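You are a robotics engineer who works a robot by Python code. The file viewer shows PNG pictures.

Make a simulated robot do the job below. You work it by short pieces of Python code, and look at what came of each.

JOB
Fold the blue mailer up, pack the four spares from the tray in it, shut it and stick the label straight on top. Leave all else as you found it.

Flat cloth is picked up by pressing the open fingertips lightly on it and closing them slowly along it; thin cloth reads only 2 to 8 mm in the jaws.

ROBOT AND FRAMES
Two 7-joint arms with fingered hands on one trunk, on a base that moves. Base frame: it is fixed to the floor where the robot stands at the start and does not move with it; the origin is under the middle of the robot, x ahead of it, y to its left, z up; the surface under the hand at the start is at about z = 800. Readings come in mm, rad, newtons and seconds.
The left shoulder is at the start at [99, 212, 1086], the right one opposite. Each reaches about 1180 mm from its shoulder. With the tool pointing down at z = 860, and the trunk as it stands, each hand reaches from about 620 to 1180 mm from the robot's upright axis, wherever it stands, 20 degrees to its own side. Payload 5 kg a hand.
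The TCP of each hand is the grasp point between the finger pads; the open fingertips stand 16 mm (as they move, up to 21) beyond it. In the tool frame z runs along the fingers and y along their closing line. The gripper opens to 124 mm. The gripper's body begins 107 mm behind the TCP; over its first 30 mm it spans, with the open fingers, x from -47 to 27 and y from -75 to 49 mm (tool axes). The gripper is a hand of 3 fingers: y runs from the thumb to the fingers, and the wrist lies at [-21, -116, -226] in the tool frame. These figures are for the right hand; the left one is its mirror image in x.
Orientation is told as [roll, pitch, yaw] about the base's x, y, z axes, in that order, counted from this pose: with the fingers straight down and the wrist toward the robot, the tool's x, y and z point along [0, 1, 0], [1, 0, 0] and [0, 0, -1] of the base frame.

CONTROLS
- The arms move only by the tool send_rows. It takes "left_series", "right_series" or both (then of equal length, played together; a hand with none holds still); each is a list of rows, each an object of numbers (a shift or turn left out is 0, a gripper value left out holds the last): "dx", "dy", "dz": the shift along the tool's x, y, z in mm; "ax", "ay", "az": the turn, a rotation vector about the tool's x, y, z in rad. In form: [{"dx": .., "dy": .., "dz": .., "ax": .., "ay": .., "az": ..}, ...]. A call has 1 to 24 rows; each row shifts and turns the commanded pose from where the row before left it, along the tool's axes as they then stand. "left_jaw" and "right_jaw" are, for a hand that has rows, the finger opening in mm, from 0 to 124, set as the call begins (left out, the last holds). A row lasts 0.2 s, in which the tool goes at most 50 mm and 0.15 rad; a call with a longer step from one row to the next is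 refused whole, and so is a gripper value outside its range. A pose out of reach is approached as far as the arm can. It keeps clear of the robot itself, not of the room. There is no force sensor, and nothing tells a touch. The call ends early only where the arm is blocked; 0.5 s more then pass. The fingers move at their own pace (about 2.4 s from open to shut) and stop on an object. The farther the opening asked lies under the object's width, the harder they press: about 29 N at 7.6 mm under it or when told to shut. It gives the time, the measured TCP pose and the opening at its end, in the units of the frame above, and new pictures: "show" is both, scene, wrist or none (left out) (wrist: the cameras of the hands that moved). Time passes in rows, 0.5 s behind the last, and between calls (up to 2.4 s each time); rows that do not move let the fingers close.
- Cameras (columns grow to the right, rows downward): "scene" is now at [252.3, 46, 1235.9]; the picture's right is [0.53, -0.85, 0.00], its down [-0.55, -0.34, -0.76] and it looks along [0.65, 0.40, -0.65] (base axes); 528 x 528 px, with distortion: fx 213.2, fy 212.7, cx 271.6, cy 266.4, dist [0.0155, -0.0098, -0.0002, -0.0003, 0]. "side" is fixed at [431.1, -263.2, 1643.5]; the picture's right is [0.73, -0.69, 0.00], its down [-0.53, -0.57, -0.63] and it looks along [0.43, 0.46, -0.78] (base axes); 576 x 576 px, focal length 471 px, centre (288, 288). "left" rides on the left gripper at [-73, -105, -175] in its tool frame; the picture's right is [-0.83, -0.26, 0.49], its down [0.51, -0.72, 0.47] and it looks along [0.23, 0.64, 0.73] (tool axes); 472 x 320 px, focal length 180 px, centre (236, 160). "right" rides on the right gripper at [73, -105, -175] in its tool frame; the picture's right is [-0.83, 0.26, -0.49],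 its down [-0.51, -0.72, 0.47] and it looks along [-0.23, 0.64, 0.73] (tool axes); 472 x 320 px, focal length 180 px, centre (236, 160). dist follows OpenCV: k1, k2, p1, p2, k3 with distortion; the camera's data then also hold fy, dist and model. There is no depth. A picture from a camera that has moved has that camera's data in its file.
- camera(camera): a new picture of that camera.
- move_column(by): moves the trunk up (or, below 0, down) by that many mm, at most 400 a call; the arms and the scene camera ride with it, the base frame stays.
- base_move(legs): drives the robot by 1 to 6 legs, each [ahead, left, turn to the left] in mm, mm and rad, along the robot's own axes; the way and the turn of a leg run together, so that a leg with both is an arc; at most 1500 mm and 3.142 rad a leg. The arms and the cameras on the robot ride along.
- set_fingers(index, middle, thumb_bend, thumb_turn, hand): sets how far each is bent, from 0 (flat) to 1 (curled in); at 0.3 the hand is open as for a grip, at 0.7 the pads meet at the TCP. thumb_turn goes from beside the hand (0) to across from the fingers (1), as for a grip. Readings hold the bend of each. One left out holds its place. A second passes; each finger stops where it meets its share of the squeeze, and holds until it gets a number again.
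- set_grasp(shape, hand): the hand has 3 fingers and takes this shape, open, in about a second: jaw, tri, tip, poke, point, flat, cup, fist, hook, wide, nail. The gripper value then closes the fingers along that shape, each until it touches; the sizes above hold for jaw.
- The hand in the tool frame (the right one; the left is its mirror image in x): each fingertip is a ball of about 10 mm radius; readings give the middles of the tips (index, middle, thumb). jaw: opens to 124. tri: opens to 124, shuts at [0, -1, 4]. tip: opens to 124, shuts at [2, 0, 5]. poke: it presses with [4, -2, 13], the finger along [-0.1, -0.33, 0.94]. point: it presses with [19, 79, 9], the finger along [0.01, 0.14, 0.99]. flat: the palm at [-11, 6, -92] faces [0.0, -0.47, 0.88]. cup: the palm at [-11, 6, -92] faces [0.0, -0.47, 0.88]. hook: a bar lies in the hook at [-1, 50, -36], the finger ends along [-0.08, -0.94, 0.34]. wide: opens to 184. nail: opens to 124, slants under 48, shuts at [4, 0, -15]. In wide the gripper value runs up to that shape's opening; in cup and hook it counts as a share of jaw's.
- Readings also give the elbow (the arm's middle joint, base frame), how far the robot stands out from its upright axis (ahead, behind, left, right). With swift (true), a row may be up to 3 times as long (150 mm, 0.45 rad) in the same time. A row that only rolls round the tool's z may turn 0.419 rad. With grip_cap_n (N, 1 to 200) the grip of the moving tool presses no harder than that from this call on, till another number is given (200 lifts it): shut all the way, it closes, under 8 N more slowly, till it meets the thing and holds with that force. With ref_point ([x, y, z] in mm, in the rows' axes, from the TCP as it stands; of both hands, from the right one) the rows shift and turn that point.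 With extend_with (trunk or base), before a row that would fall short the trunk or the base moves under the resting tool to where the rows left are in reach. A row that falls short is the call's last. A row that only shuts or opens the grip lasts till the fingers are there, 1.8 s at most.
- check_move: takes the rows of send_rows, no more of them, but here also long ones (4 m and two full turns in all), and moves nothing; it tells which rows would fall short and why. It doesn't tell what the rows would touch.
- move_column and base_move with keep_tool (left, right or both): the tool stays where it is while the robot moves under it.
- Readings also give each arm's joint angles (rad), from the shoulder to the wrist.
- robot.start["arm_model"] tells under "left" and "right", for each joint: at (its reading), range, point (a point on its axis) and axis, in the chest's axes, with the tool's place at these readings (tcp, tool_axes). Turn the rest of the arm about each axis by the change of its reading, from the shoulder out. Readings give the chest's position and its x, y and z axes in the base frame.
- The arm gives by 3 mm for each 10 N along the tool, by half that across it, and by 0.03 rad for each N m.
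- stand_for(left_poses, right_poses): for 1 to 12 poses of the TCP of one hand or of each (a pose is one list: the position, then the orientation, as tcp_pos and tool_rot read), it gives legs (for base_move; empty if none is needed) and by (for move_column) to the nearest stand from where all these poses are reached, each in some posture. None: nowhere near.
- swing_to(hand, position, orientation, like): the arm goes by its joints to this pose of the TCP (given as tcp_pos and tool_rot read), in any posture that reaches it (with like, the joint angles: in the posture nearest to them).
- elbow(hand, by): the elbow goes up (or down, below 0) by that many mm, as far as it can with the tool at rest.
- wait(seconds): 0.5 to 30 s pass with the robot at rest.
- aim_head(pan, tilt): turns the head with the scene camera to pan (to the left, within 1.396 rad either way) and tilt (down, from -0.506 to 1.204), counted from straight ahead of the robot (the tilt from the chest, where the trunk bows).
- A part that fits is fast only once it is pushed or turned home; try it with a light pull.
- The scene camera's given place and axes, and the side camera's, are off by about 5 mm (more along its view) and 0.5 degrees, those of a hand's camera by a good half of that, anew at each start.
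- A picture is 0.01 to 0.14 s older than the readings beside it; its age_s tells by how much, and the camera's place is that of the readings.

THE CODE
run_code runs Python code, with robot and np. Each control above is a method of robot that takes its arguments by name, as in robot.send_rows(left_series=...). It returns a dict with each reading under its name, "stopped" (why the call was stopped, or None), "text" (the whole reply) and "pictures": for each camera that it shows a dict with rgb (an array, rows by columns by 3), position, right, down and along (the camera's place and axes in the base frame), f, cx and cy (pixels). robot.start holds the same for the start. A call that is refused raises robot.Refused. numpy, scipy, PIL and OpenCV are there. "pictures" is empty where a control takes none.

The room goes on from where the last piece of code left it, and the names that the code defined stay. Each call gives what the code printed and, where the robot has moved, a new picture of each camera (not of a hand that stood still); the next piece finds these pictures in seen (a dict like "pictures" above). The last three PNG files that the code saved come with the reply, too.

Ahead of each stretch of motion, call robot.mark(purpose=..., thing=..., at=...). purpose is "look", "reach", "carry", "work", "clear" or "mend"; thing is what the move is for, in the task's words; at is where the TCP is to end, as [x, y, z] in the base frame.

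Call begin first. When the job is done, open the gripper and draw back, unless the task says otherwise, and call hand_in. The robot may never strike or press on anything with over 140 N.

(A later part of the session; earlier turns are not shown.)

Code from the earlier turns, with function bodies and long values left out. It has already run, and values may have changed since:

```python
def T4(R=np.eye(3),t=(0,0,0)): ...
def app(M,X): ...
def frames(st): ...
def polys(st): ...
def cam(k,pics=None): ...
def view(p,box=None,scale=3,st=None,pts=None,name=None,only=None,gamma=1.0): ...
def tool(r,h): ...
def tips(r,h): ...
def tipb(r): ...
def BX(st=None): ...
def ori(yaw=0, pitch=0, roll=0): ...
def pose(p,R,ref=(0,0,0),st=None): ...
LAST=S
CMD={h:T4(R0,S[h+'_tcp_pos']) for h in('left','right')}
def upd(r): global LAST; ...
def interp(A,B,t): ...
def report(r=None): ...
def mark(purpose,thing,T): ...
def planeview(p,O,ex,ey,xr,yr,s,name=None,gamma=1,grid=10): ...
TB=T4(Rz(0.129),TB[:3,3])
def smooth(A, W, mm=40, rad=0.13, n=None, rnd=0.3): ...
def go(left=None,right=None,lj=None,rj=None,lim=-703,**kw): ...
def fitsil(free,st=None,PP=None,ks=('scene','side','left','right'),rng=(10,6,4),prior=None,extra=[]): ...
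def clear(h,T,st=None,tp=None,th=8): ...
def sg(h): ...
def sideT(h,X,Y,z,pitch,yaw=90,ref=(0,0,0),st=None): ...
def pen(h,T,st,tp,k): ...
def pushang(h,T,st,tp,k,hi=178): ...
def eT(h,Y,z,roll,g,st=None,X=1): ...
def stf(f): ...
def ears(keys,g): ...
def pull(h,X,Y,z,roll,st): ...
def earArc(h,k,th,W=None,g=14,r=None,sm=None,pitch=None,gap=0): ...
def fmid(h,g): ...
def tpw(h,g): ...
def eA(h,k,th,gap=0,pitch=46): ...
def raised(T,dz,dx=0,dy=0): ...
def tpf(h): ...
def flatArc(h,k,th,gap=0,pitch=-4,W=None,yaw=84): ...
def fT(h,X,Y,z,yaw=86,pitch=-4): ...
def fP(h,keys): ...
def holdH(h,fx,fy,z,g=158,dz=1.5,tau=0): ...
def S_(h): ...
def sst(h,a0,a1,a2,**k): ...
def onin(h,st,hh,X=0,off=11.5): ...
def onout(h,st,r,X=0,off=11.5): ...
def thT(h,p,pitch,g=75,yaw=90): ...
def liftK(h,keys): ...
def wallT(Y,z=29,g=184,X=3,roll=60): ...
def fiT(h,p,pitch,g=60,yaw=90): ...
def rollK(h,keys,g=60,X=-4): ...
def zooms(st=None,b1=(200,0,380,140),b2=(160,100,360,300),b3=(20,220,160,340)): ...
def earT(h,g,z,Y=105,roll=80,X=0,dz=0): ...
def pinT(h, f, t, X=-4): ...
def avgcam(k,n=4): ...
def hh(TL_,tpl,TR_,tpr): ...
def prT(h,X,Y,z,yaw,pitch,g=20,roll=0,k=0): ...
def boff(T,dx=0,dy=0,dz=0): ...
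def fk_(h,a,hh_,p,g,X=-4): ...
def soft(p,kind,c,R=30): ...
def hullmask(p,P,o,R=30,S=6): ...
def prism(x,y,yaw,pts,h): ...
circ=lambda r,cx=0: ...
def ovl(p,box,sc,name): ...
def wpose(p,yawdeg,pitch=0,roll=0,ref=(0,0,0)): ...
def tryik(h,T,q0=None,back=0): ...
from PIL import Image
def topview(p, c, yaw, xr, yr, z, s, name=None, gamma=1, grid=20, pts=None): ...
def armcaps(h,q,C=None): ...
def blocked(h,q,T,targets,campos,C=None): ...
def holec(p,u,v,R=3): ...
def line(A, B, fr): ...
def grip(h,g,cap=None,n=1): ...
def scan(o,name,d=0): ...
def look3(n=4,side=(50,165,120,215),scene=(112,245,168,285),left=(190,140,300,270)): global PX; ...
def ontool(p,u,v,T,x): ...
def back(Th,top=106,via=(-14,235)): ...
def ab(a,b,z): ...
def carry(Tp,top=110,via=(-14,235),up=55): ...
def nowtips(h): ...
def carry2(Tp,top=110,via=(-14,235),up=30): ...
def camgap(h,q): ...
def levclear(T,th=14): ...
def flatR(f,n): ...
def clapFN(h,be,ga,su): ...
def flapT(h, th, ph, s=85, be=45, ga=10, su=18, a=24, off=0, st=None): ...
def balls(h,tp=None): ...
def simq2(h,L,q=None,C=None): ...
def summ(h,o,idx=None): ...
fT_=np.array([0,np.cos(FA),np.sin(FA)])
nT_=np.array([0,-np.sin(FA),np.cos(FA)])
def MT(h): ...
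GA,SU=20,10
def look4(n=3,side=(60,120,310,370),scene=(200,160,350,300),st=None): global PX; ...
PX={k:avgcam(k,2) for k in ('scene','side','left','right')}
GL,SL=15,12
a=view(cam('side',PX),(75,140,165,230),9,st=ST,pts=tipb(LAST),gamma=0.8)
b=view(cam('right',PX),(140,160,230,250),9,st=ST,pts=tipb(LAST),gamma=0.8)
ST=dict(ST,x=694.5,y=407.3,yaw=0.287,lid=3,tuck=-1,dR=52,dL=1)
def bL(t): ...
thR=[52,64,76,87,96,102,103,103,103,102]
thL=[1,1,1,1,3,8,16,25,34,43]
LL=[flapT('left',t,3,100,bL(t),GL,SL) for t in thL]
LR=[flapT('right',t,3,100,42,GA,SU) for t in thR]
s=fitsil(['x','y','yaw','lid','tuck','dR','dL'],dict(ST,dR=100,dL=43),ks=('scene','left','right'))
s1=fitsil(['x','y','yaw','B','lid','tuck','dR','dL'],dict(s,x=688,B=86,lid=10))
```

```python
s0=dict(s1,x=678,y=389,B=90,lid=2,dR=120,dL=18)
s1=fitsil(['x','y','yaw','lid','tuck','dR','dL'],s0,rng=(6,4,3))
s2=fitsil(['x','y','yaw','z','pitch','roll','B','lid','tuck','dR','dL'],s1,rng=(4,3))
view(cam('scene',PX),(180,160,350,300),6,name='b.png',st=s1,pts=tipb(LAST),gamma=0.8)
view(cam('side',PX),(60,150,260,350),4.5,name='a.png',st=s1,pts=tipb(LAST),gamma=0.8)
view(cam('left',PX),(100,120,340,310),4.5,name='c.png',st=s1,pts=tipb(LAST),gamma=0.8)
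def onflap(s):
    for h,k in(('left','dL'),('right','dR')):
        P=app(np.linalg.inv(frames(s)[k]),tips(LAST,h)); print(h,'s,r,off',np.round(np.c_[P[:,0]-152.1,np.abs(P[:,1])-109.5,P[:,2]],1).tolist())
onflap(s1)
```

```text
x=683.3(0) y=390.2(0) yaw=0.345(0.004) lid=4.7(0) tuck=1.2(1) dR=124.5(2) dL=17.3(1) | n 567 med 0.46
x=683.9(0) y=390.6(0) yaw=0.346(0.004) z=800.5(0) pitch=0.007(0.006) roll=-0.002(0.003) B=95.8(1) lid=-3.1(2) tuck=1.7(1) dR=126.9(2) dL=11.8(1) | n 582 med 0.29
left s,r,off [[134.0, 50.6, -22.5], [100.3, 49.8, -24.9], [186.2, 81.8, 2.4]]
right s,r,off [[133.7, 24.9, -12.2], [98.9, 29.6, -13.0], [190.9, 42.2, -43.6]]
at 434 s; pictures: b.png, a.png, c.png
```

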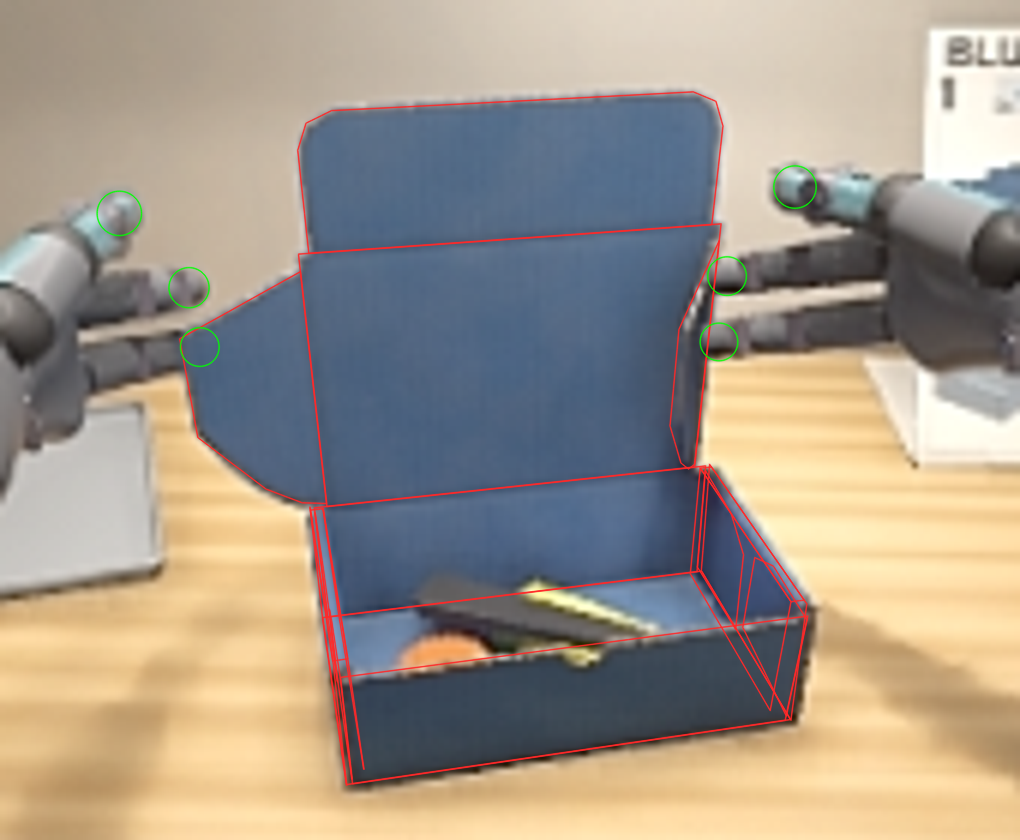

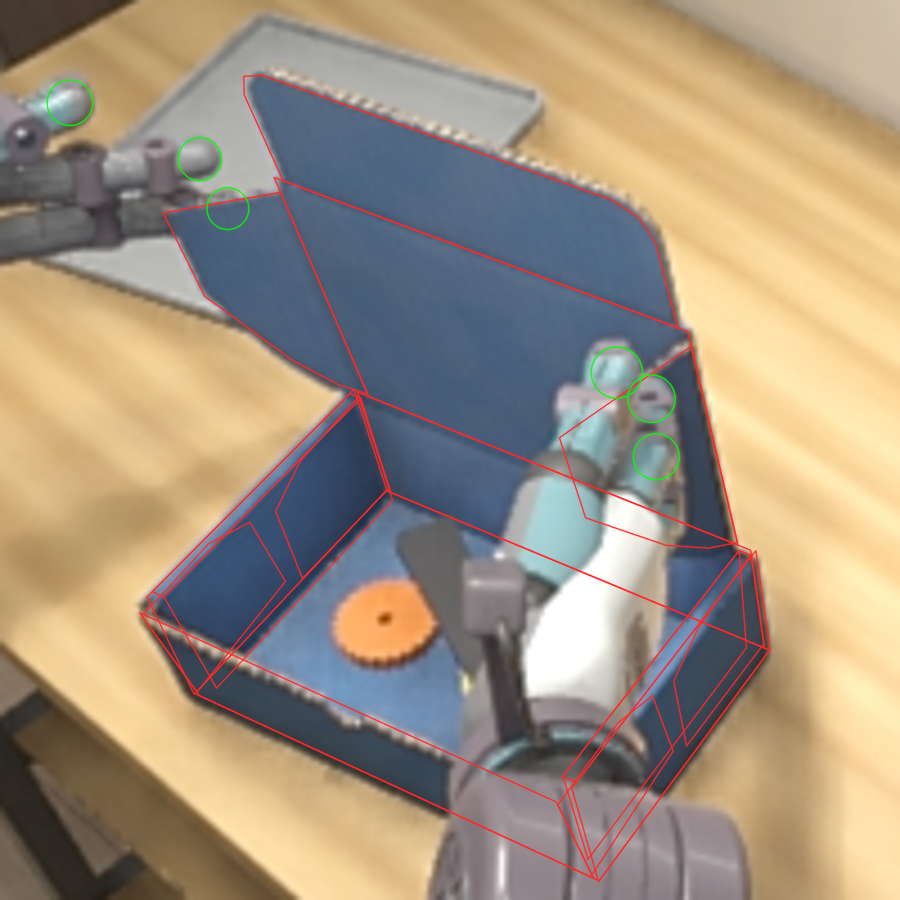

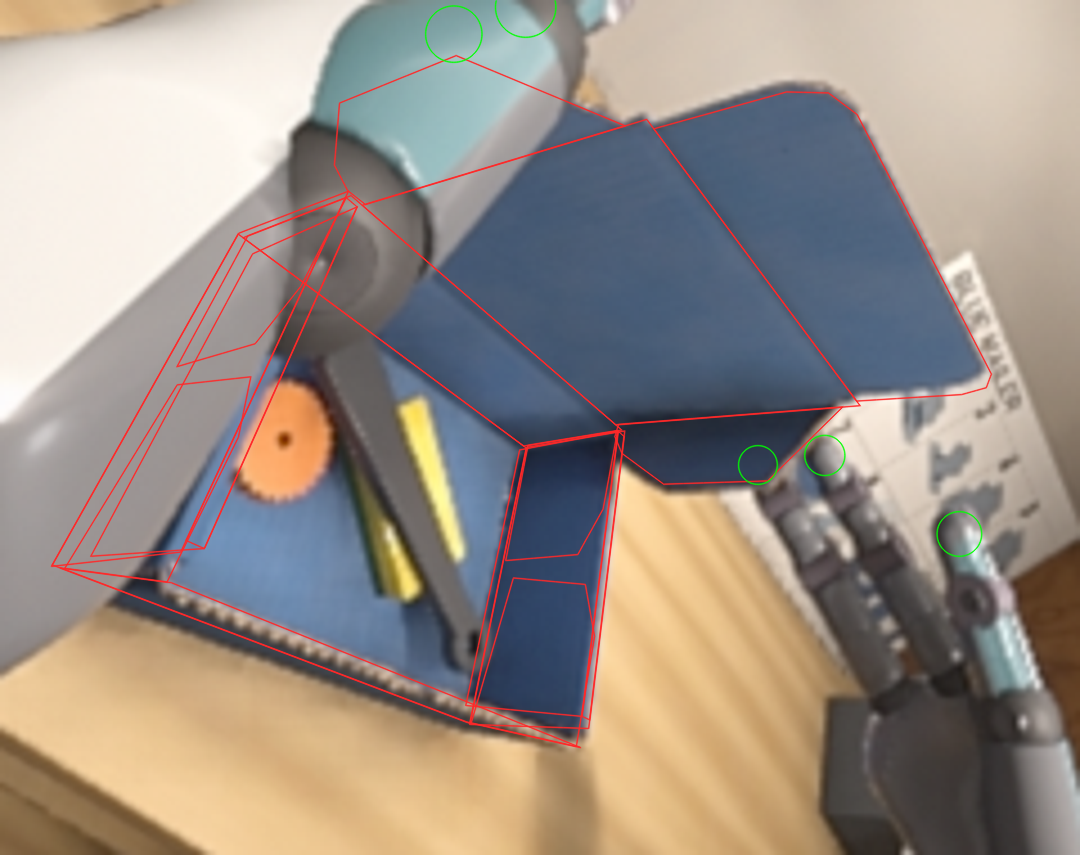

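```python
thL=[52,61,70,79,87,93,97]; thR=[101,100,99,98,97,97,97]
LL=[flapT('left',t,3,100,bL(t),GL,SL) for t in thL]; LR=[flapT('right',t,3,100,42,GA,SU) for t in thR]
r=go(LL,LR); report()
look4()
s0=dict(ST,x=686,y=403,yaw=0.27,lid=4,dR=100,dL=93)
s1=fitsil(['x','y','yaw','lid','tuck','dR','dL'],s0,rng=(12,8,5,3),prior={'x':15,'y':15,'yaw':.1})
view(cam('scene',PX),(180,160,350,300),6,name='b.png',st=s1,pts=tipb(LAST),gamma=0.8)
view(cam('side',PX),(60,150,260,350),4.5,name='a.png',st=s1,pts=tipb(LAST),gamma=0.8)
a=view(cam('left',PX),None,2,st=s1,pts=tipb(LAST),gamma=0.8); b=view(cam('right',PX),None,2,st=s1,pts=tipb(LAST),gamma=0.8); Image.fromarray(np.vstack([a,b])).save('c.png')
onflap(s1)
```

```text
right elbow y min/end -582 -582
right elbow now [-343. -586.  245.]
left tcp [-86.   76.4 231. ] err [0.  1.  0.5] [0.005 0.006 0.005] gap 0.0 q [1.16, 0.34, -0.11, 2.13, 0.84, -1.23, 1.71]
    tips(box) [[23.2, 115.5, 209.2], [30.7, 119.0, 174.4], [-11.2, 141.5, 258.8]] tool [[-15.5, 114.2, -25.6], [14.8, 133.1, -26.6], [-50.7, 68.8, -57.6]] [0.01, 0.0, 0.7, 0.0]
right tcp [-84.8 -78.1 232.7] err [ 0.5 -2.1  0.4] [-0.006 -0.005 -0.005] gap 118.8 q [2.05, 1.02, -1.36, 1.83, 2.0, -0.47, 1.27]
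    tips(box) [[29.6, -119.2, 208.9], [30.2, -117.7, 175.8], [-5.5, -138.1, 263.2]] tool [[15.3, 119.1, -30.2], [-15.0, 131.2, -24.3], [51.0, 69.4, -58.3]] [0.0, 0.0, 0.7, 0.0]
x=678.1(0) y=353.9(0) yaw=0.611(0.005) lid=5.5(0) tuck=-29.6(2) dR=146.8(2) dL=-2.1(1) | n 505 med 0.53
left s,r,off [[128.5, 28.4, -37.7], [93.1, 29.5, -42.5], [180.3, 63.2, -16.9]]
right s,r,off [[134.8, 34.1, -13.1], [101.8, 36.3, -14.2], [192.6, 47.0, -45.2]]
at 436 s; pictures: scene, left, side, b.png, a.png, c.png
```

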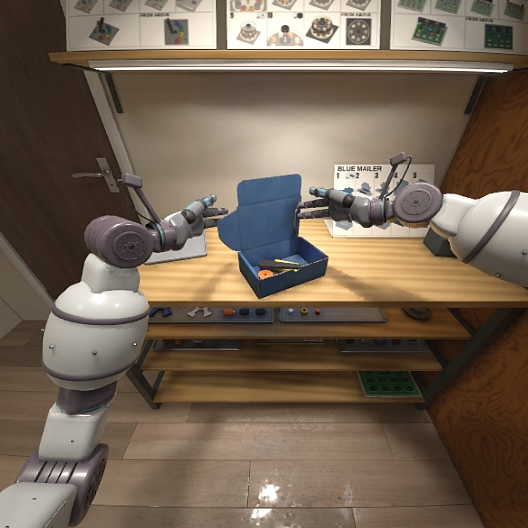

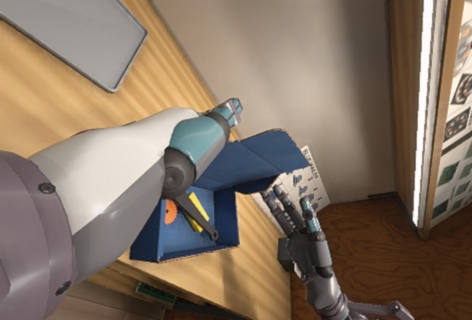

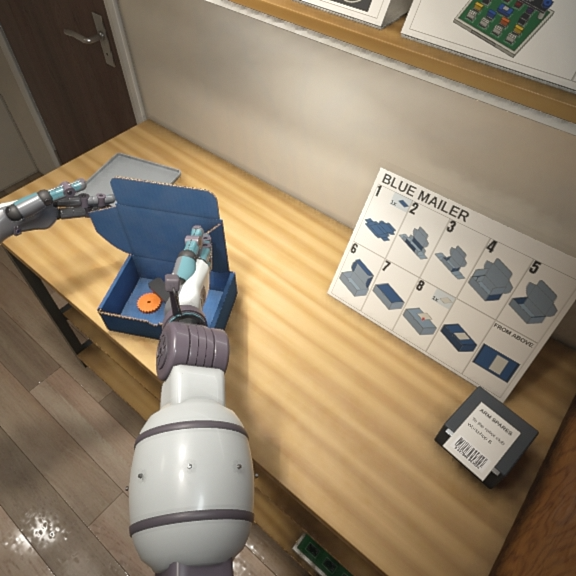

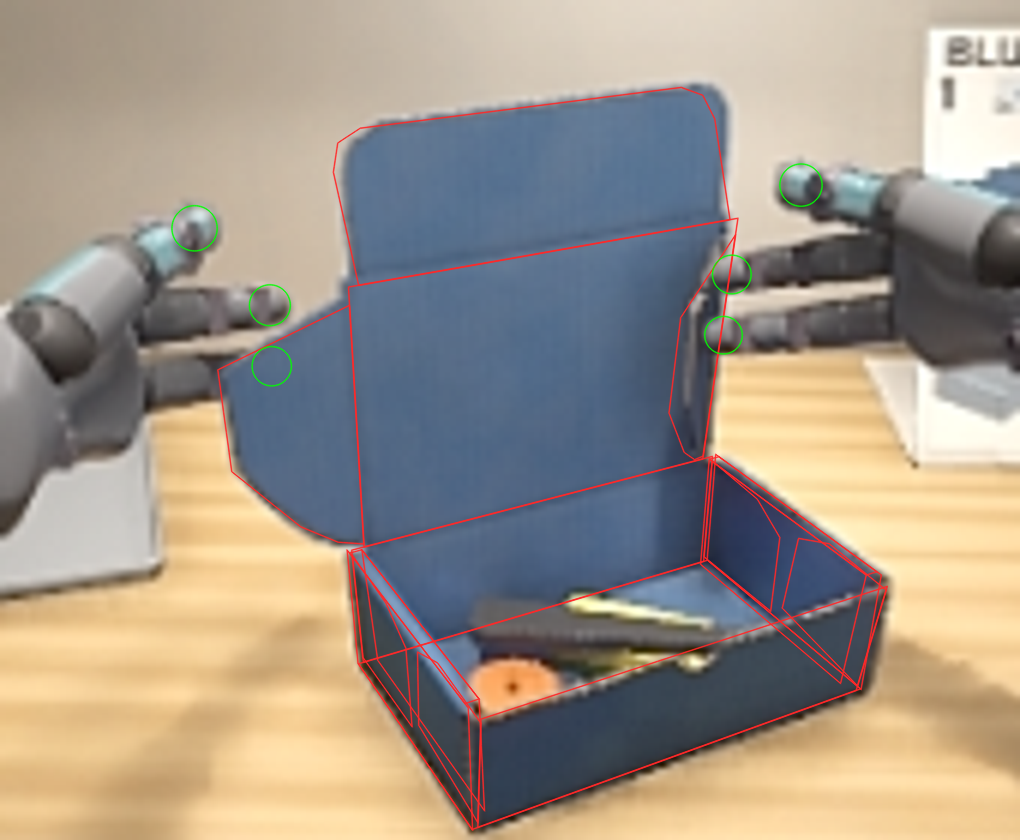

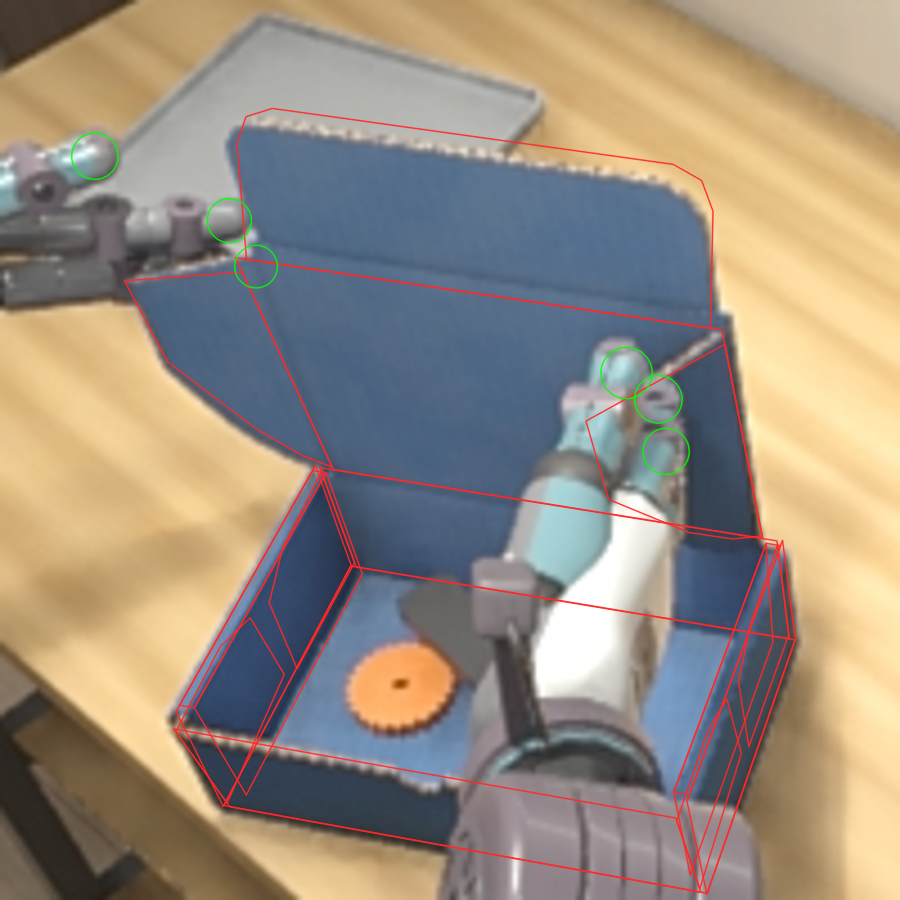

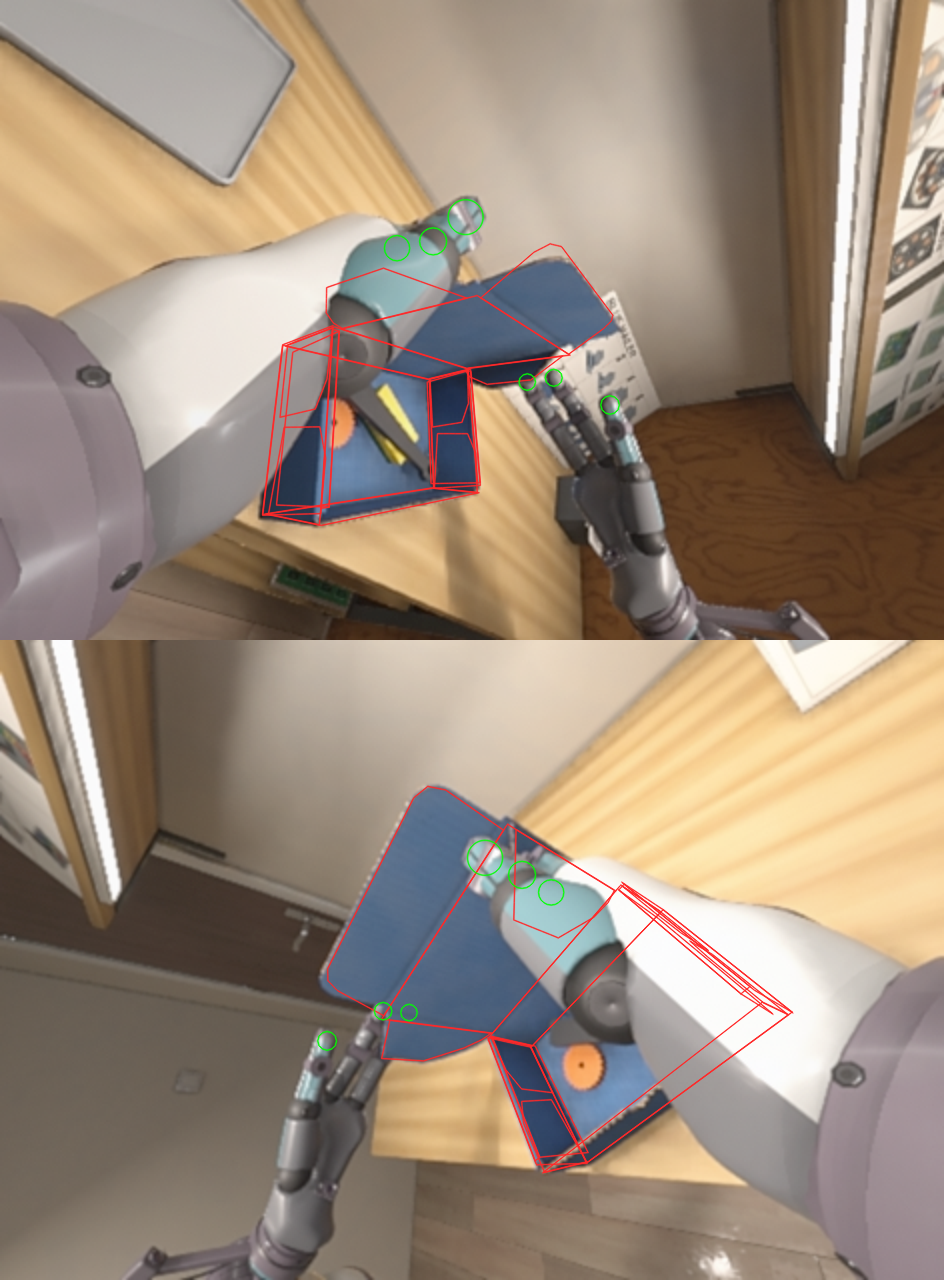

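```python
s0=dict(s1,tuck=0,lid=2,dR=138,dL=8)
s1=fitsil(['x','y','yaw','lid','tuck','dR','dL'],s0,rng=(6,4,3),prior={'tuck':3,'lid':5,'dL':8,'dR':8})
onflap(s1)
view(cam('scene',PX),(180,160,350,310),6,name='b.png',st=s1,pts=tipb(LAST),gamma=0.8)
view(cam('side',PX),(60,150,260,350),4.5,name='a.png',st=s1,pts=tipb(LAST),gamma=0.8)
Fm=frames(s1); E=app(Fm['dL'],(152.1+103,174.4,0)); Tm=tool(LAST,'left'); e=app(np.linalg.inv(Tm),E)-MT('left'); print('edge along finger',e@fT_,e@nT_,e[0])
print(np.round(app(np.linalg.inv(TB),polys(s1)['base'])))
```

```text
x=678.0(0) y=354.0(0) yaw=0.608(0.004) lid=1.5(0) tuck=2.3(1) dR=141.0(2) dL=4.7(1) | n 555 med 0.49
left s,r,off [[130.9, 24.7, -31.6], [95.9, 25.0, -38.9], [181.2, 62.0, -11.4]]
right s,r,off [[132.5, 40.9, -16.5], [99.3, 41.7, -15.6], [187.8, 59.3, -50.2]]
edge along finger -53.13043777794031 11.275739236881105 12.006413747902116
[[   9.   48.    2.]
 [ 145.  118.    2.]
 [ 255.  -94.    2.]
 [ 119. -165.    2.]]
at 436 s; pictures: b.png, a.png
```

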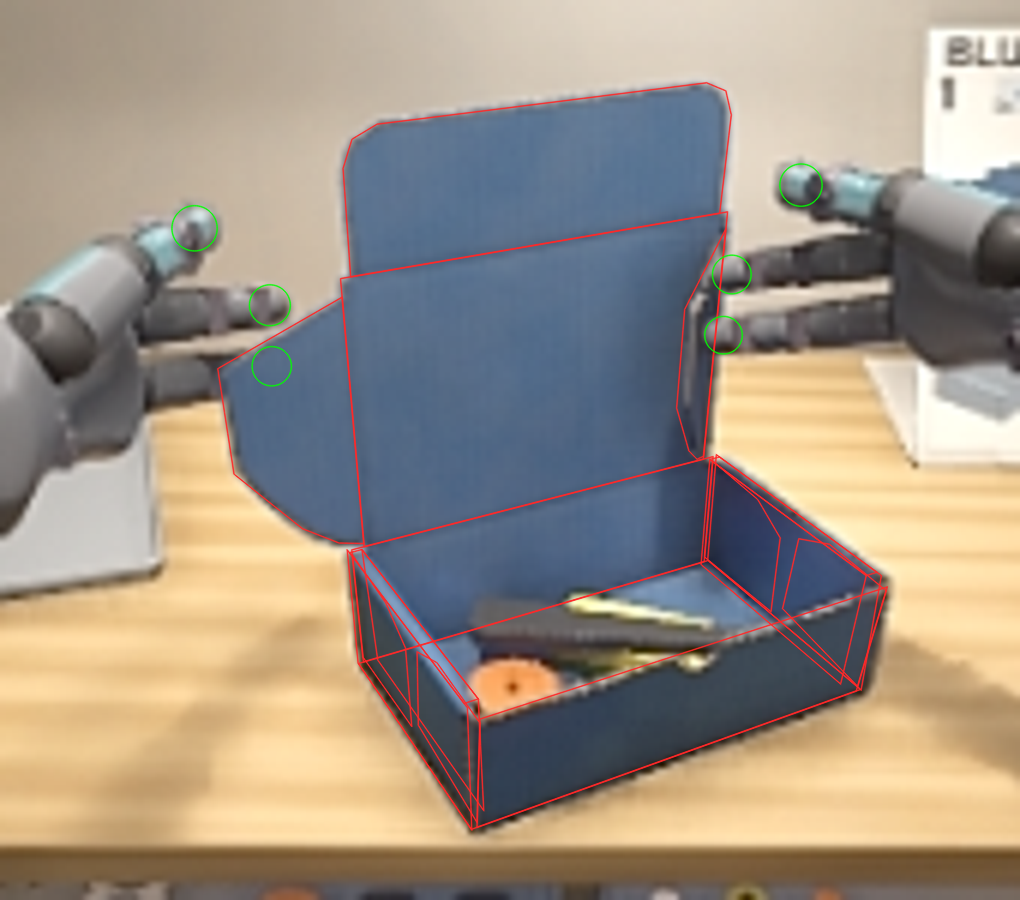

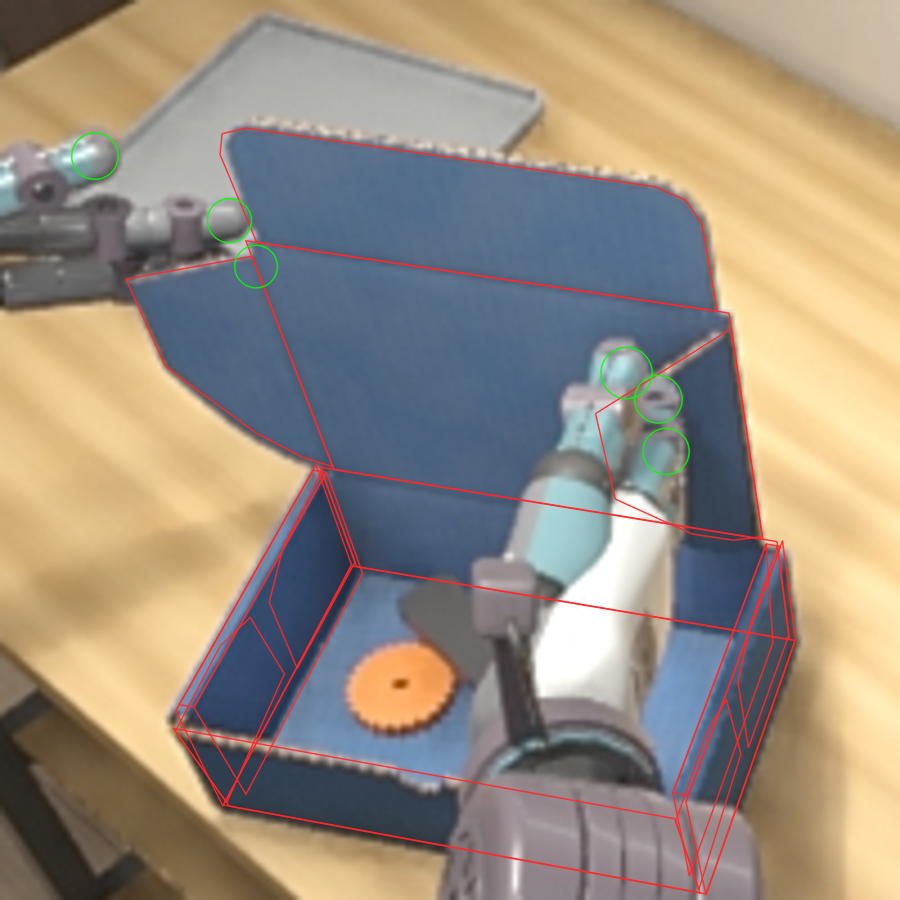

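```python
ST=dict(s1,dR=70,dL=3); Bi=np.linalg.inv(BX())
A=CMD['right']; print(np.round(app(Bi@A,MT('right')),1), np.round(Bi[:3,:3]@A[:3,:3]@fT_,2))
def tipat(h,T,p): U=T.copy(); U[:3,3]+=app(BX(),p)-app(T,MT(h)); return U
BK=[flapT('right',t,1.5,99,23.5,GA,SU,a=a_,off=o_) for t,a_,o_ in((124,27,1),(106,27,1),(88,27,1),(70,26,2))]
BK=[tipat('right',A,app(Bi@T,MT('right'))) for T in BK]
print([np.round(app(Bi@T,MT('right'))).tolist() for T in BK])
PKR=(3.9,1.4,4.2)
Tsg=pose((-50,-50,135),ori(60,12),ref=PKR)
W0=tipat('right',A,(12,-166,180)); W1=tipat('right',interp(A,Tsg,0.3),(-32,-130,185))
L2=smooth(BK[-1],[W0,W1,Tsg],mm=36,rad=0.14)
LR=BK+L2
TLp=flapT('left',3,1.5,82,48,GA,SU,off=6)
A_=CMD['left']; WL=A_@T4(np.eye(3),-nT_*8)
LL=[A_]*4+smooth(A_,[WL,TLp],n=6); LL+=[LL[-1]]*(len(LR)-len(LL))
for a,b in list(zip(LL,LR))[3:]: print(clear('left',a,th=8),'|',np.round(app(Bi@b,MT('right'))),clear('right',b,th=22),hh(a,None,b,None))
TholdR=pose((-32,17,-1.5),ori(62,10),ref=PKR); TabR=pose((-32,17,24),ori(62,10),ref=PKR)
print(clear('right',raised(TabR,-11),tp='poke',th=25))
print(summ('right',simq2('right',LR+smooth(Tsg,[TabR]))),summ('left',simq2('left',LL)))
```

```text
[ 35.9 -83.8 175.2] [ 0.86  0.38 -0.34]
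[[36.0, -98.0, 175.0], [35.0, -110.0, 175.0], [37.0, -122.0, 175.0], [42.0, -134.0, 176.0]]
dL:mid-2 | [  42. -134.  176.] dR:mid-1,idx-3 Lidx-Ridx +253
dL:mid+5 | [  17. -160.  179.] dR:mid+15,idx+18 Lidx-Ridx +291
dL:mid+6 | [   5. -161.  181.] dR:mid+17,idx+21 Lidx-Ridx +299
dL:mid+4 | [  -4. -154.  183.] dR:mid+17 Lidx-Ridx +298
dL:mid+4,idx+6 | [ -14. -146.  184.] dR:mid+21 Lidx-Ridx +297
dL:mid+4,idx+4 | [ -19. -135.  187.]  Lidx-Ridx +292
dL:mid+4,idx+2 | [ -16. -122.  191.]  Lidx-Ridx +282
dL:mid+4,idx+2 | [  -9. -107.  196.]  Lidx-Ridx +266
dL:mid+4,idx+2 | [ -1. -90. 201.]  Lidx-Ridx +250
dL:mid+4,idx+2 | [  7. -73. 206.]  Lidx-Ridx +233
dL:mid+4,idx+2 | [ 14. -55. 208.]  Lidx-Rmid +215
dL:mid+4,idx+2 | [ 19. -38. 210.]  Lidx-Rmid +197
dL:mid+4,idx+2 | [ 23. -20. 209.]  Lidx-Rmid +179
dL:mid+4,idx+2 | [ 26.  -2. 207.]  Lidx-Rmid +162
dL:mid+4,idx+2 | [ 27.  15. 203.]  Lidx-Rmid +147
dL:mid+4,idx+2 | [ 27.  31. 197.]  Lidx-Rmid +132
dL:mid+4,idx+2 | [ 26.  45. 190.]  Lidx-Rmid +120
base:idx+1 F:th+4 bench:idx+4
e0.000 m0.53 elbY-604 elbZ159..240 cam74 [1.86, 0.61, -1.14, 1.43, 1.88, -1.21, -0.9] e0.000 m0.29 elbY377 elbZ-95..-91 cam110 [1.15, 0.33, -0.16, 2.22, 0.6, -1.35, 1.87]
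at 436 s; pictures: none, as the robot has not moved
```

```python
Tsg=pose((-45,-45,135),ori(64,12),ref=PKR)
W1=tipat('right',interp(A,Tsg,0.3),(-32,-130,185))
LR=BK+smooth(BK[-1],[W0,W1,Tsg],mm=36,rad=0.14)
LL=[A_]*4+smooth(A_,[WL,TLp],n=6)
mark('mend','left dust flap of the blue mailer',TLp)
r=go(LL,LR)
r=upd(robot.set_grasp(shape='poke',hand='right')); report()
look4()
s1=fitsil(['x','y','yaw','lid','tuck','dR','dL'],ST,rng=(8,5,3),prior={'tuck':3,'lid':5,'dL':8,'dR':15})
view(cam('scene',PX),(180,160,350,310),6,name='b.png',st=s1,pts=tipb(LAST),gamma=0.8)
view(cam('side',PX),(60,150,260,350),4.5,name='a.png',st=s1,pts=tipb(LAST),gamma=0.8)
a=view(cam('left',PX),None,2,st=s1,pts=tipb(LAST),gamma=0.8); b=view(cam('right',PX),None,2,st=s1,pts=tipb(LAST),gamma=0.8); Image.fromarray(np.vstack([a,b])).save('c.png')
```

```text
right elbow y min/end -604 -456
right elbow now [-227. -455.  210.]
left tcp [-18.4 139.5 219.6] err [ 0.4 -0.2  2.3] [ 0.005  0.003 -0.002] gap 0.0 q [1.15, 0.33, -0.16, 2.22, 0.61, -1.35, 1.87]
    tips(box) [[94.9, 163.1, 196.2], [99.8, 164.8, 161.2], [66.6, 189.7, 249.2]] tool [[-15.5, 114.2, -25.6], [15.3, 131.4, -23.0], [-50.7, 68.8, -57.6]] [0.01, 0.0, 0.7, 0.0]
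right tcp [-41.9 -47.9 138.4] err [ 0.5  0.8 -0.4] [-0.002 -0.    -0.   ] gap 0.0 q [1.97, 0.64, -1.05, 1.34, 1.99, -1.38, -0.95]
    tips(box) [[-40.6, -38.4, 134.0], [-36.4, -66.5, 186.7], [-61.0, -49.2, 180.6]] tool [[2.9, 8.0, 6.2], [-13.2, -4.0, -50.2], [16.5, -0.6, -43.3]] [0.66, 0.9, 1.0, 0.91]
x=682.1(0) y=352.2(0) yaw=0.636(0.004) lid=1.4(0) tuck=2.3(1) dR=70.9(1) dL=2.8(1) | n 550 med 0.49
at 442 s; pictures: scene, right, left, side, b.png, a.png, c.png
```

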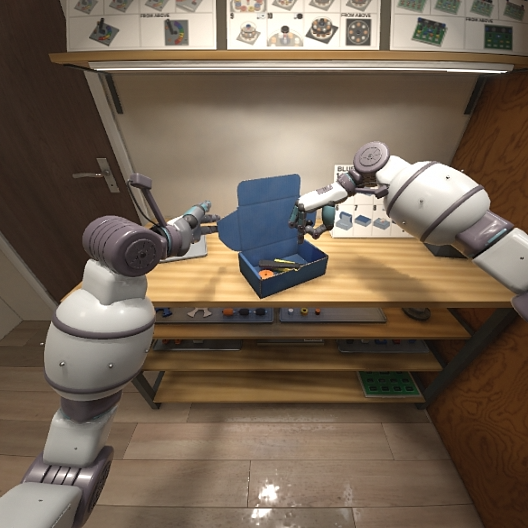

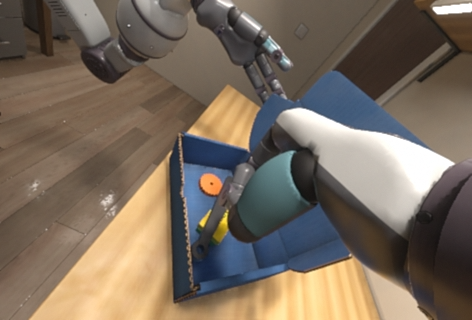

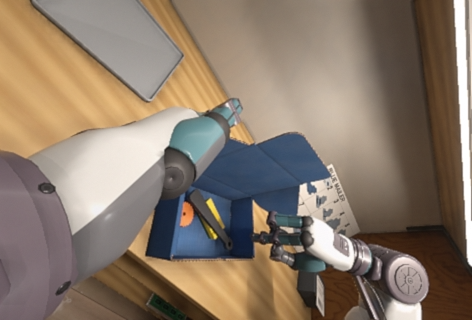

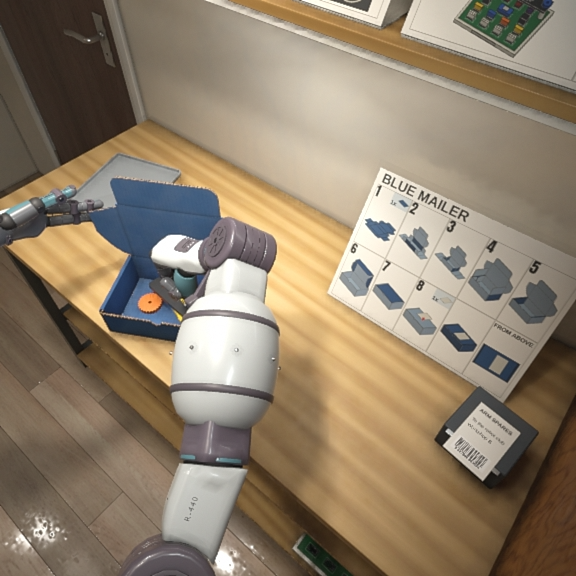

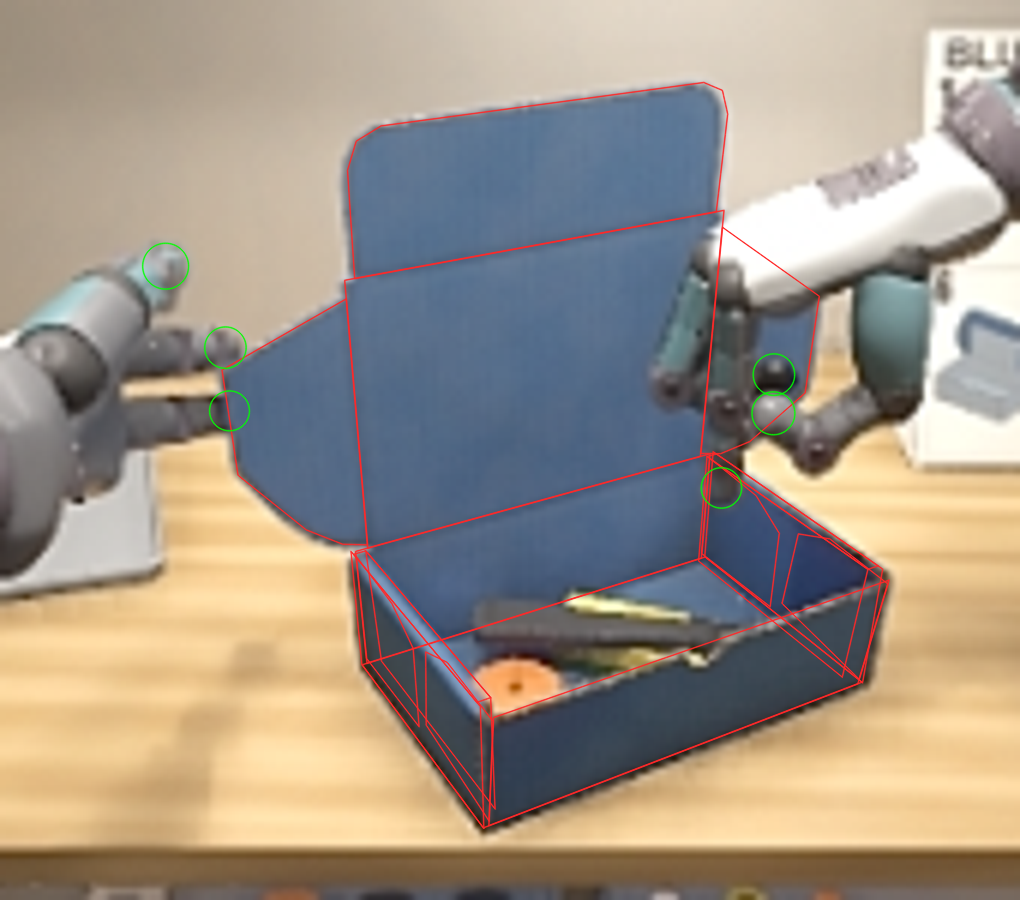

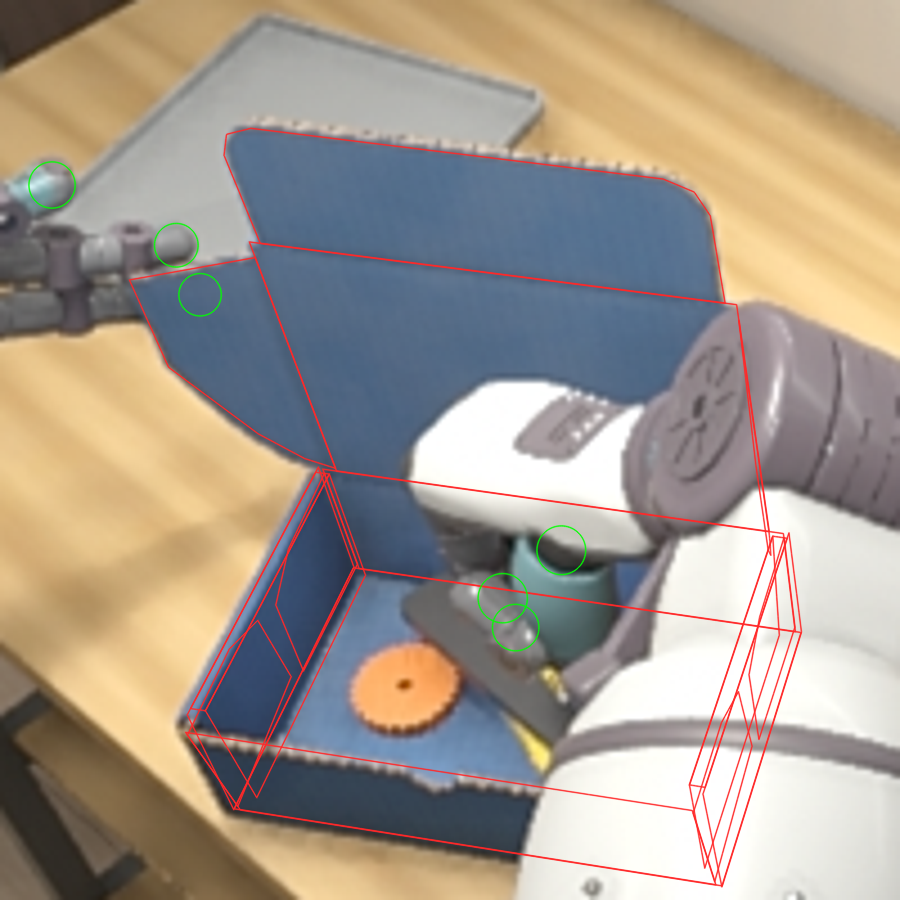

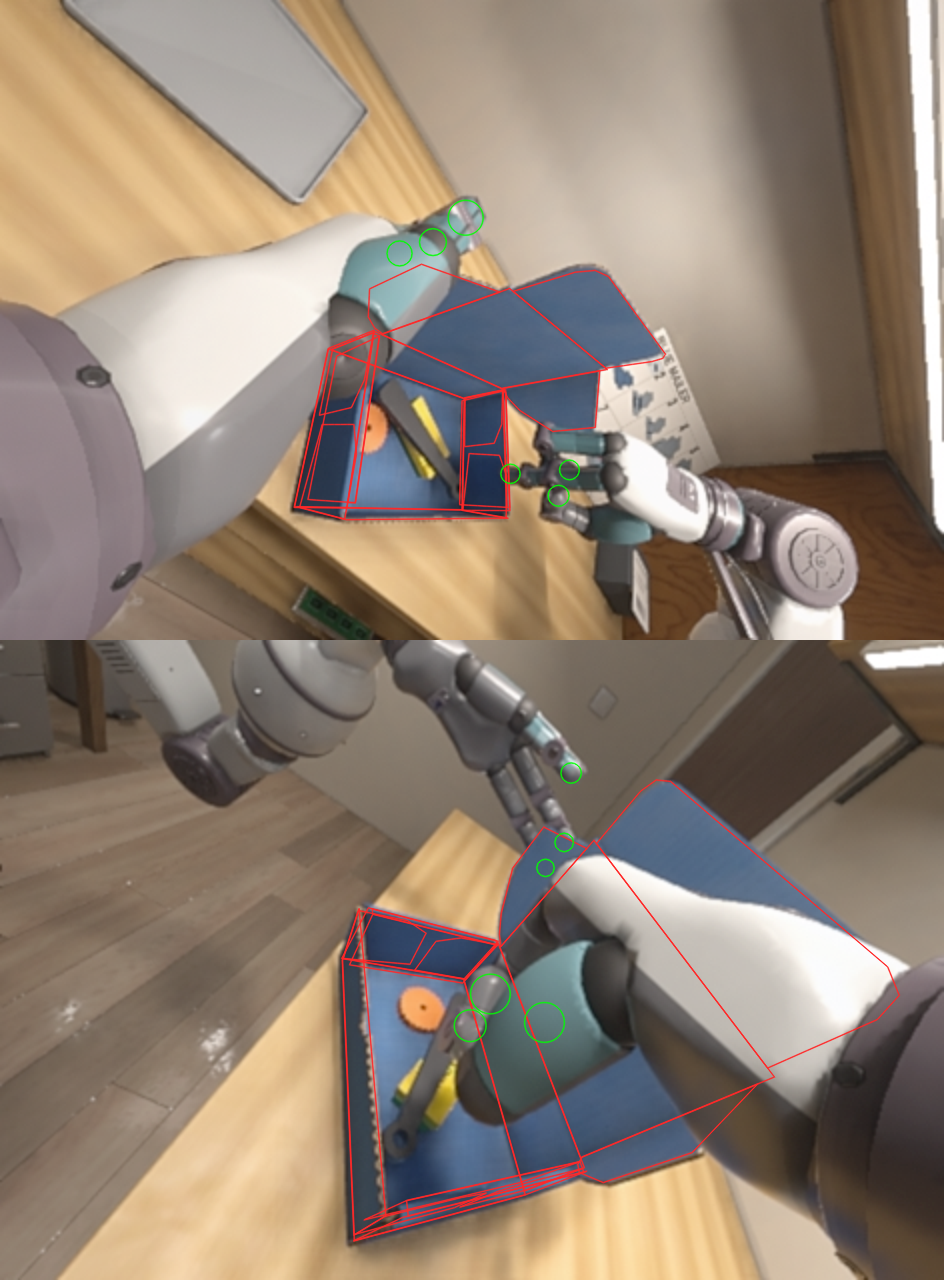

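```python
ST=dict(s1,x=681.5); Bi=np.linalg.inv(BX())
ims=[planeview(cam(k,PX),(0,0,z),(0,-1,0),(1,0,0),(-120,120),(-90,90),3.3,gamma=0.7,grid=20) for k,z in(('right',13),('right',33))]
Image.fromarray(np.hstack(ims)).save('a.png')
for ps_,pt,ro in((68,10,0),(62,8,-6),(66,10,-8)):
    TabR=pose((-30,17,24),ori(ps_,pt,ro),ref=PKR); o=simq2('right',smooth(CMD['right'],[raised(TabR,40),TabR]))
    print(ps_,clear('right',raised(TabR,-11),th=25),summ('right',o))
profL=[(3,1.5,48),(6,7,48),(13,12,48),(22,14,47),(33,14,46),(45,12,45),(58,9,44),(72,6,43),(86,4,42),(100,3,40),(113,2,37),(126,1,34),(139,0,32)]
SWL=[flapT('left',t,p,80,b,GA,SU) for t,p,b in profL]
TabR=pose((-30,17,24),ori(68,10),ref=PKR)
for (t,p,b),T in zip(profL,SWL): print(t,p,np.round(app(Bi@T,MT('left'))),clear('left',T,st=dict(ST,lid=p,dL=t),th=12),hh(T,None,raised(TabR,-11),None))
print(summ('left',simq2('left',SWL)))
```

```text
68 base:idx+1 F:th+11 dR:wrist+19 bench:idx+4 e0.000 m0.64 elbY-444 elbZ160..197 cam68 [1.87, 0.55, -1.12, 1.33, 1.92, -1.32, -1.05]
62 base:idx+1 F:th+1 bench:idx+4 e0.000 m0.69 elbY-454 elbZ162..197 cam73 [1.86, 0.62, -1.14, 1.48, 1.8, -1.16, -0.91]
66 base:idx+1 F:th+1 bench:idx+4 e0.000 m0.69 elbY-454 elbZ154..195 cam72 [1.84, 0.62, -1.11, 1.47, 1.84, -1.17, -1.02]
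3 1.5 [ 95. 162. 158.] dL:mid-2,idx-4 Lmid-Rmid +151
6 7 [ 83. 161. 159.] dL:mid-2,idx-1 Lmid-Rmid +144
13 12 [ 68. 159. 158.] dL:mid-2,idx+2 Lmid-Rmid +135
22 14 [ 56. 157. 155.] dL:mid-2,idx+3 Lmid-Rmid +126
33 14 [ 45. 152. 152.] dL:mid-2,idx+2 Lmid-Ridx +116
45 12 [ 39. 146. 151.] dL:mid-3,idx-1 Lmid-Ridx +107
58 9 [ 35. 140. 152.] dL:mid-3,idx-3 Lmid-Ridx +101
72 6 [ 33. 132. 153.] dL:mid-3,idx-4 Lmid-Ridx +93
86 4 [ 31. 123. 155.] dL:mid-3,idx-4 Lmid-Ridx +86
100 3 [ 30. 112. 155.] dL:mid-2,idx-4 Lmid-Rmid +78
113 2 [ 32. 103. 156.] dL:mid-2,idx-3 Lmid-Rmid +71
126 1 [ 36.  94. 157.] dL:mid-2,idx-2 Lmid-Rmid +66
139 0 [ 42.  85. 158.] dL:mid-1,idx+0 Lmid-Rmid +63
e0.000 m0.18 elbY238 elbZ-115..-98 cam110 [1.2, 0.06, -0.47, 2.19, -0.08, -1.48, 2.14]
at 442 s; pictures: a.png
```

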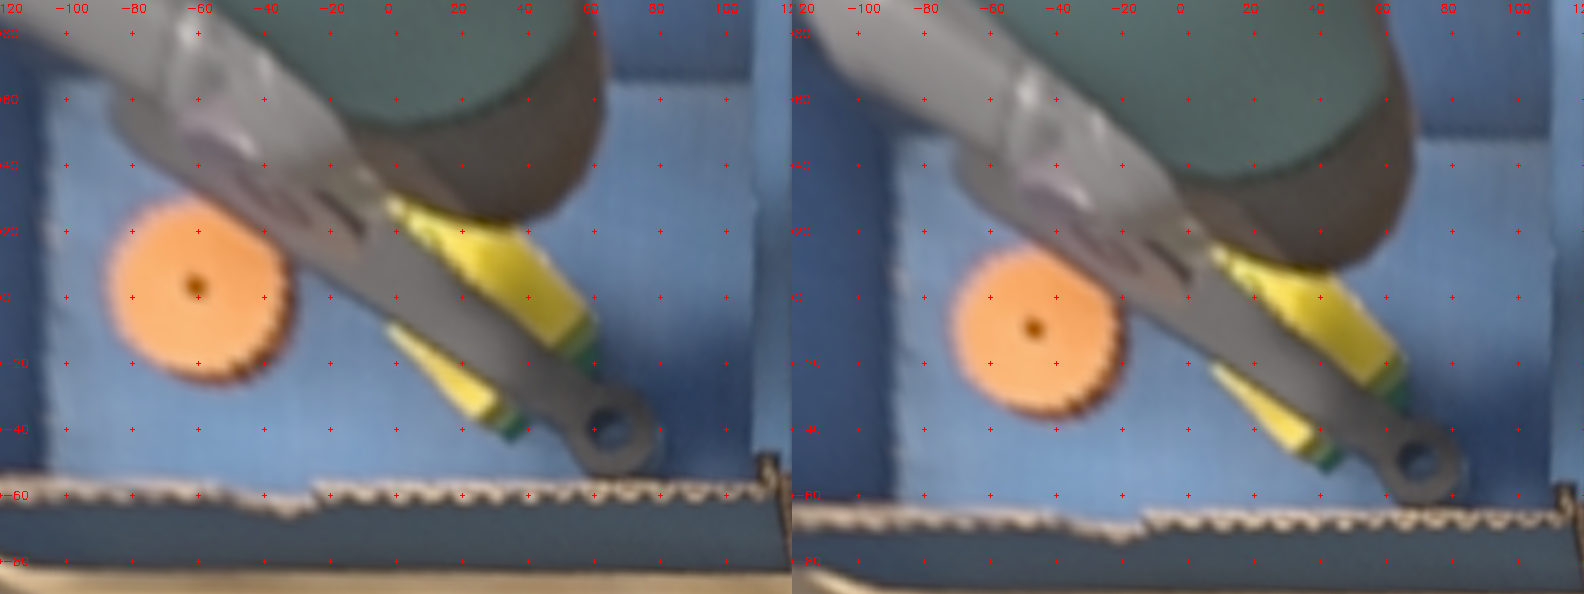

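```python
TabR=pose((-29,19,24),ori(66,8,2),ref=PKR); TholdR=pose((-29,19,-1.5),ori(66,8,2),ref=PKR)
LR=smooth(CMD['right'],[raised(TabR,45),TabR],mm=32)+line(TabR,TholdR,[.4,.75,1])
print([clear('right',t,th=8) for t in LR[:-3]])
mark('reach','blue mailer floor, to hold it',TholdR)
r=go(None,LR); report()
e=np.array(r['right_tcp_pos'])-CMD['right'][:3,3]
if e[2]>9:
    mark('work','left dust flap of the blue mailer',SWL[-1])
    r=go(SWL[:7]); report()
look4()
s1=fitsil(['x','y','yaw','lid','tuck','dR','dL'],dict(ST,lid=8,dL=60),rng=(8,5,3),prior={'tuck':3,'lid':8,'dL':20,'dR':4},ks=('scene','side','left'))
view(cam('scene',PX),(180,160,350,310),6,name='b.png',st=s1,pts=tipb(LAST),gamma=0.8)
view(cam('side',PX),(60,150,260,350),4.5,name='a.png',st=s1,pts=tipb(LAST),gamma=0.8)
a=view(cam('left',PX),None,2,st=s1,pts=tipb(LAST),gamma=0.8); b=view(cam('right',PX),None,2,st=s1,pts=tipb(LAST),gamma=0.8); Image.fromarray(np.vstack([a,b])).save('c.png')
```

```text
['', '', '', '', '']
right elbow y min/end -445 -416
right elbow now [-212. -417.  160.]
left tcp [-18.1 145.3 220.1] err [-1.4  1.5  2.8] [0.005 0.002 0.001] gap 0.0 q [1.15, 0.33, -0.16, 2.22, 0.61, -1.35, 1.87]
    tips(box) [[95.8, 165.9, 196.8], [100.8, 167.6, 161.8], [68.1, 193.3, 249.8]] tool [[-15.5, 114.2, -25.6], [15.3, 131.4, -23.0], [-50.7, 68.8, -57.6]] [0.01, 0.0, 0.7, 0.0]
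right tcp [-26.2  15.7  15.9] err [-0.1  0.1 13.6] [ 0.005 -0.01  -0.002] gap 0.0 q [1.88, 0.55, -1.15, 1.32, 1.91, -1.31, -1.01]
    tips(box) [[-31.9, 16.2, 12.2], [-16.9, -1.9, 71.2], [-37.4, 7.8, 64.8]] tool [[5.3, -2.3, 3.5], [-14.1, -4.0, -56.9], [8.4, -4.4, -49.9]] [0.71, 0.93, 1.0, 1.0]
left tcp [-81.5 106.1 211.5] err [-0.5  0.9  2.4] [ 0.008 -0.001  0.006] gap 119.1 q [1.13, 0.22, -0.31, 2.34, 0.3, -1.45, 2.02]
    tips(box) [[36.5, 150.5, 187.1], [34.9, 144.4, 155.3], [-0.8, 162.6, 241.6]] tool [[-15.2, 122.0, -37.1], [14.1, 131.4, -26.9], [-50.7, 68.8, -57.6]] [0.0, 0.0, 0.7, 0.0]
right tcp [-27.4  15.3  15.6] err [-1.3 -0.3 13.3] [ 0.005 -0.009 -0.002] gap 0.0 q [1.88, 0.55, -1.15, 1.32, 1.91, -1.31, -1.01]
    tips(box) [[-31.7, 17.3, 12.8], [-18.0, -2.4, 70.9], [-37.9, 6.1, 64.5]] tool [[4.7, -0.3, 2.9], [-14.1, -4.0, -56.9], [7.3, -5.3, -50.0]] [0.71, 0.93, 1.0, 1.0]
x=680.9(0) y=353.1(0) yaw=0.633(0.005) lid=11.4(0) tuck=0.9(1) dR=72.2(3) dL=52.0(1) | n 326 med 0.4
at 446 s; pictures: scene, right, left, side, b.png, a.png, c.png
```

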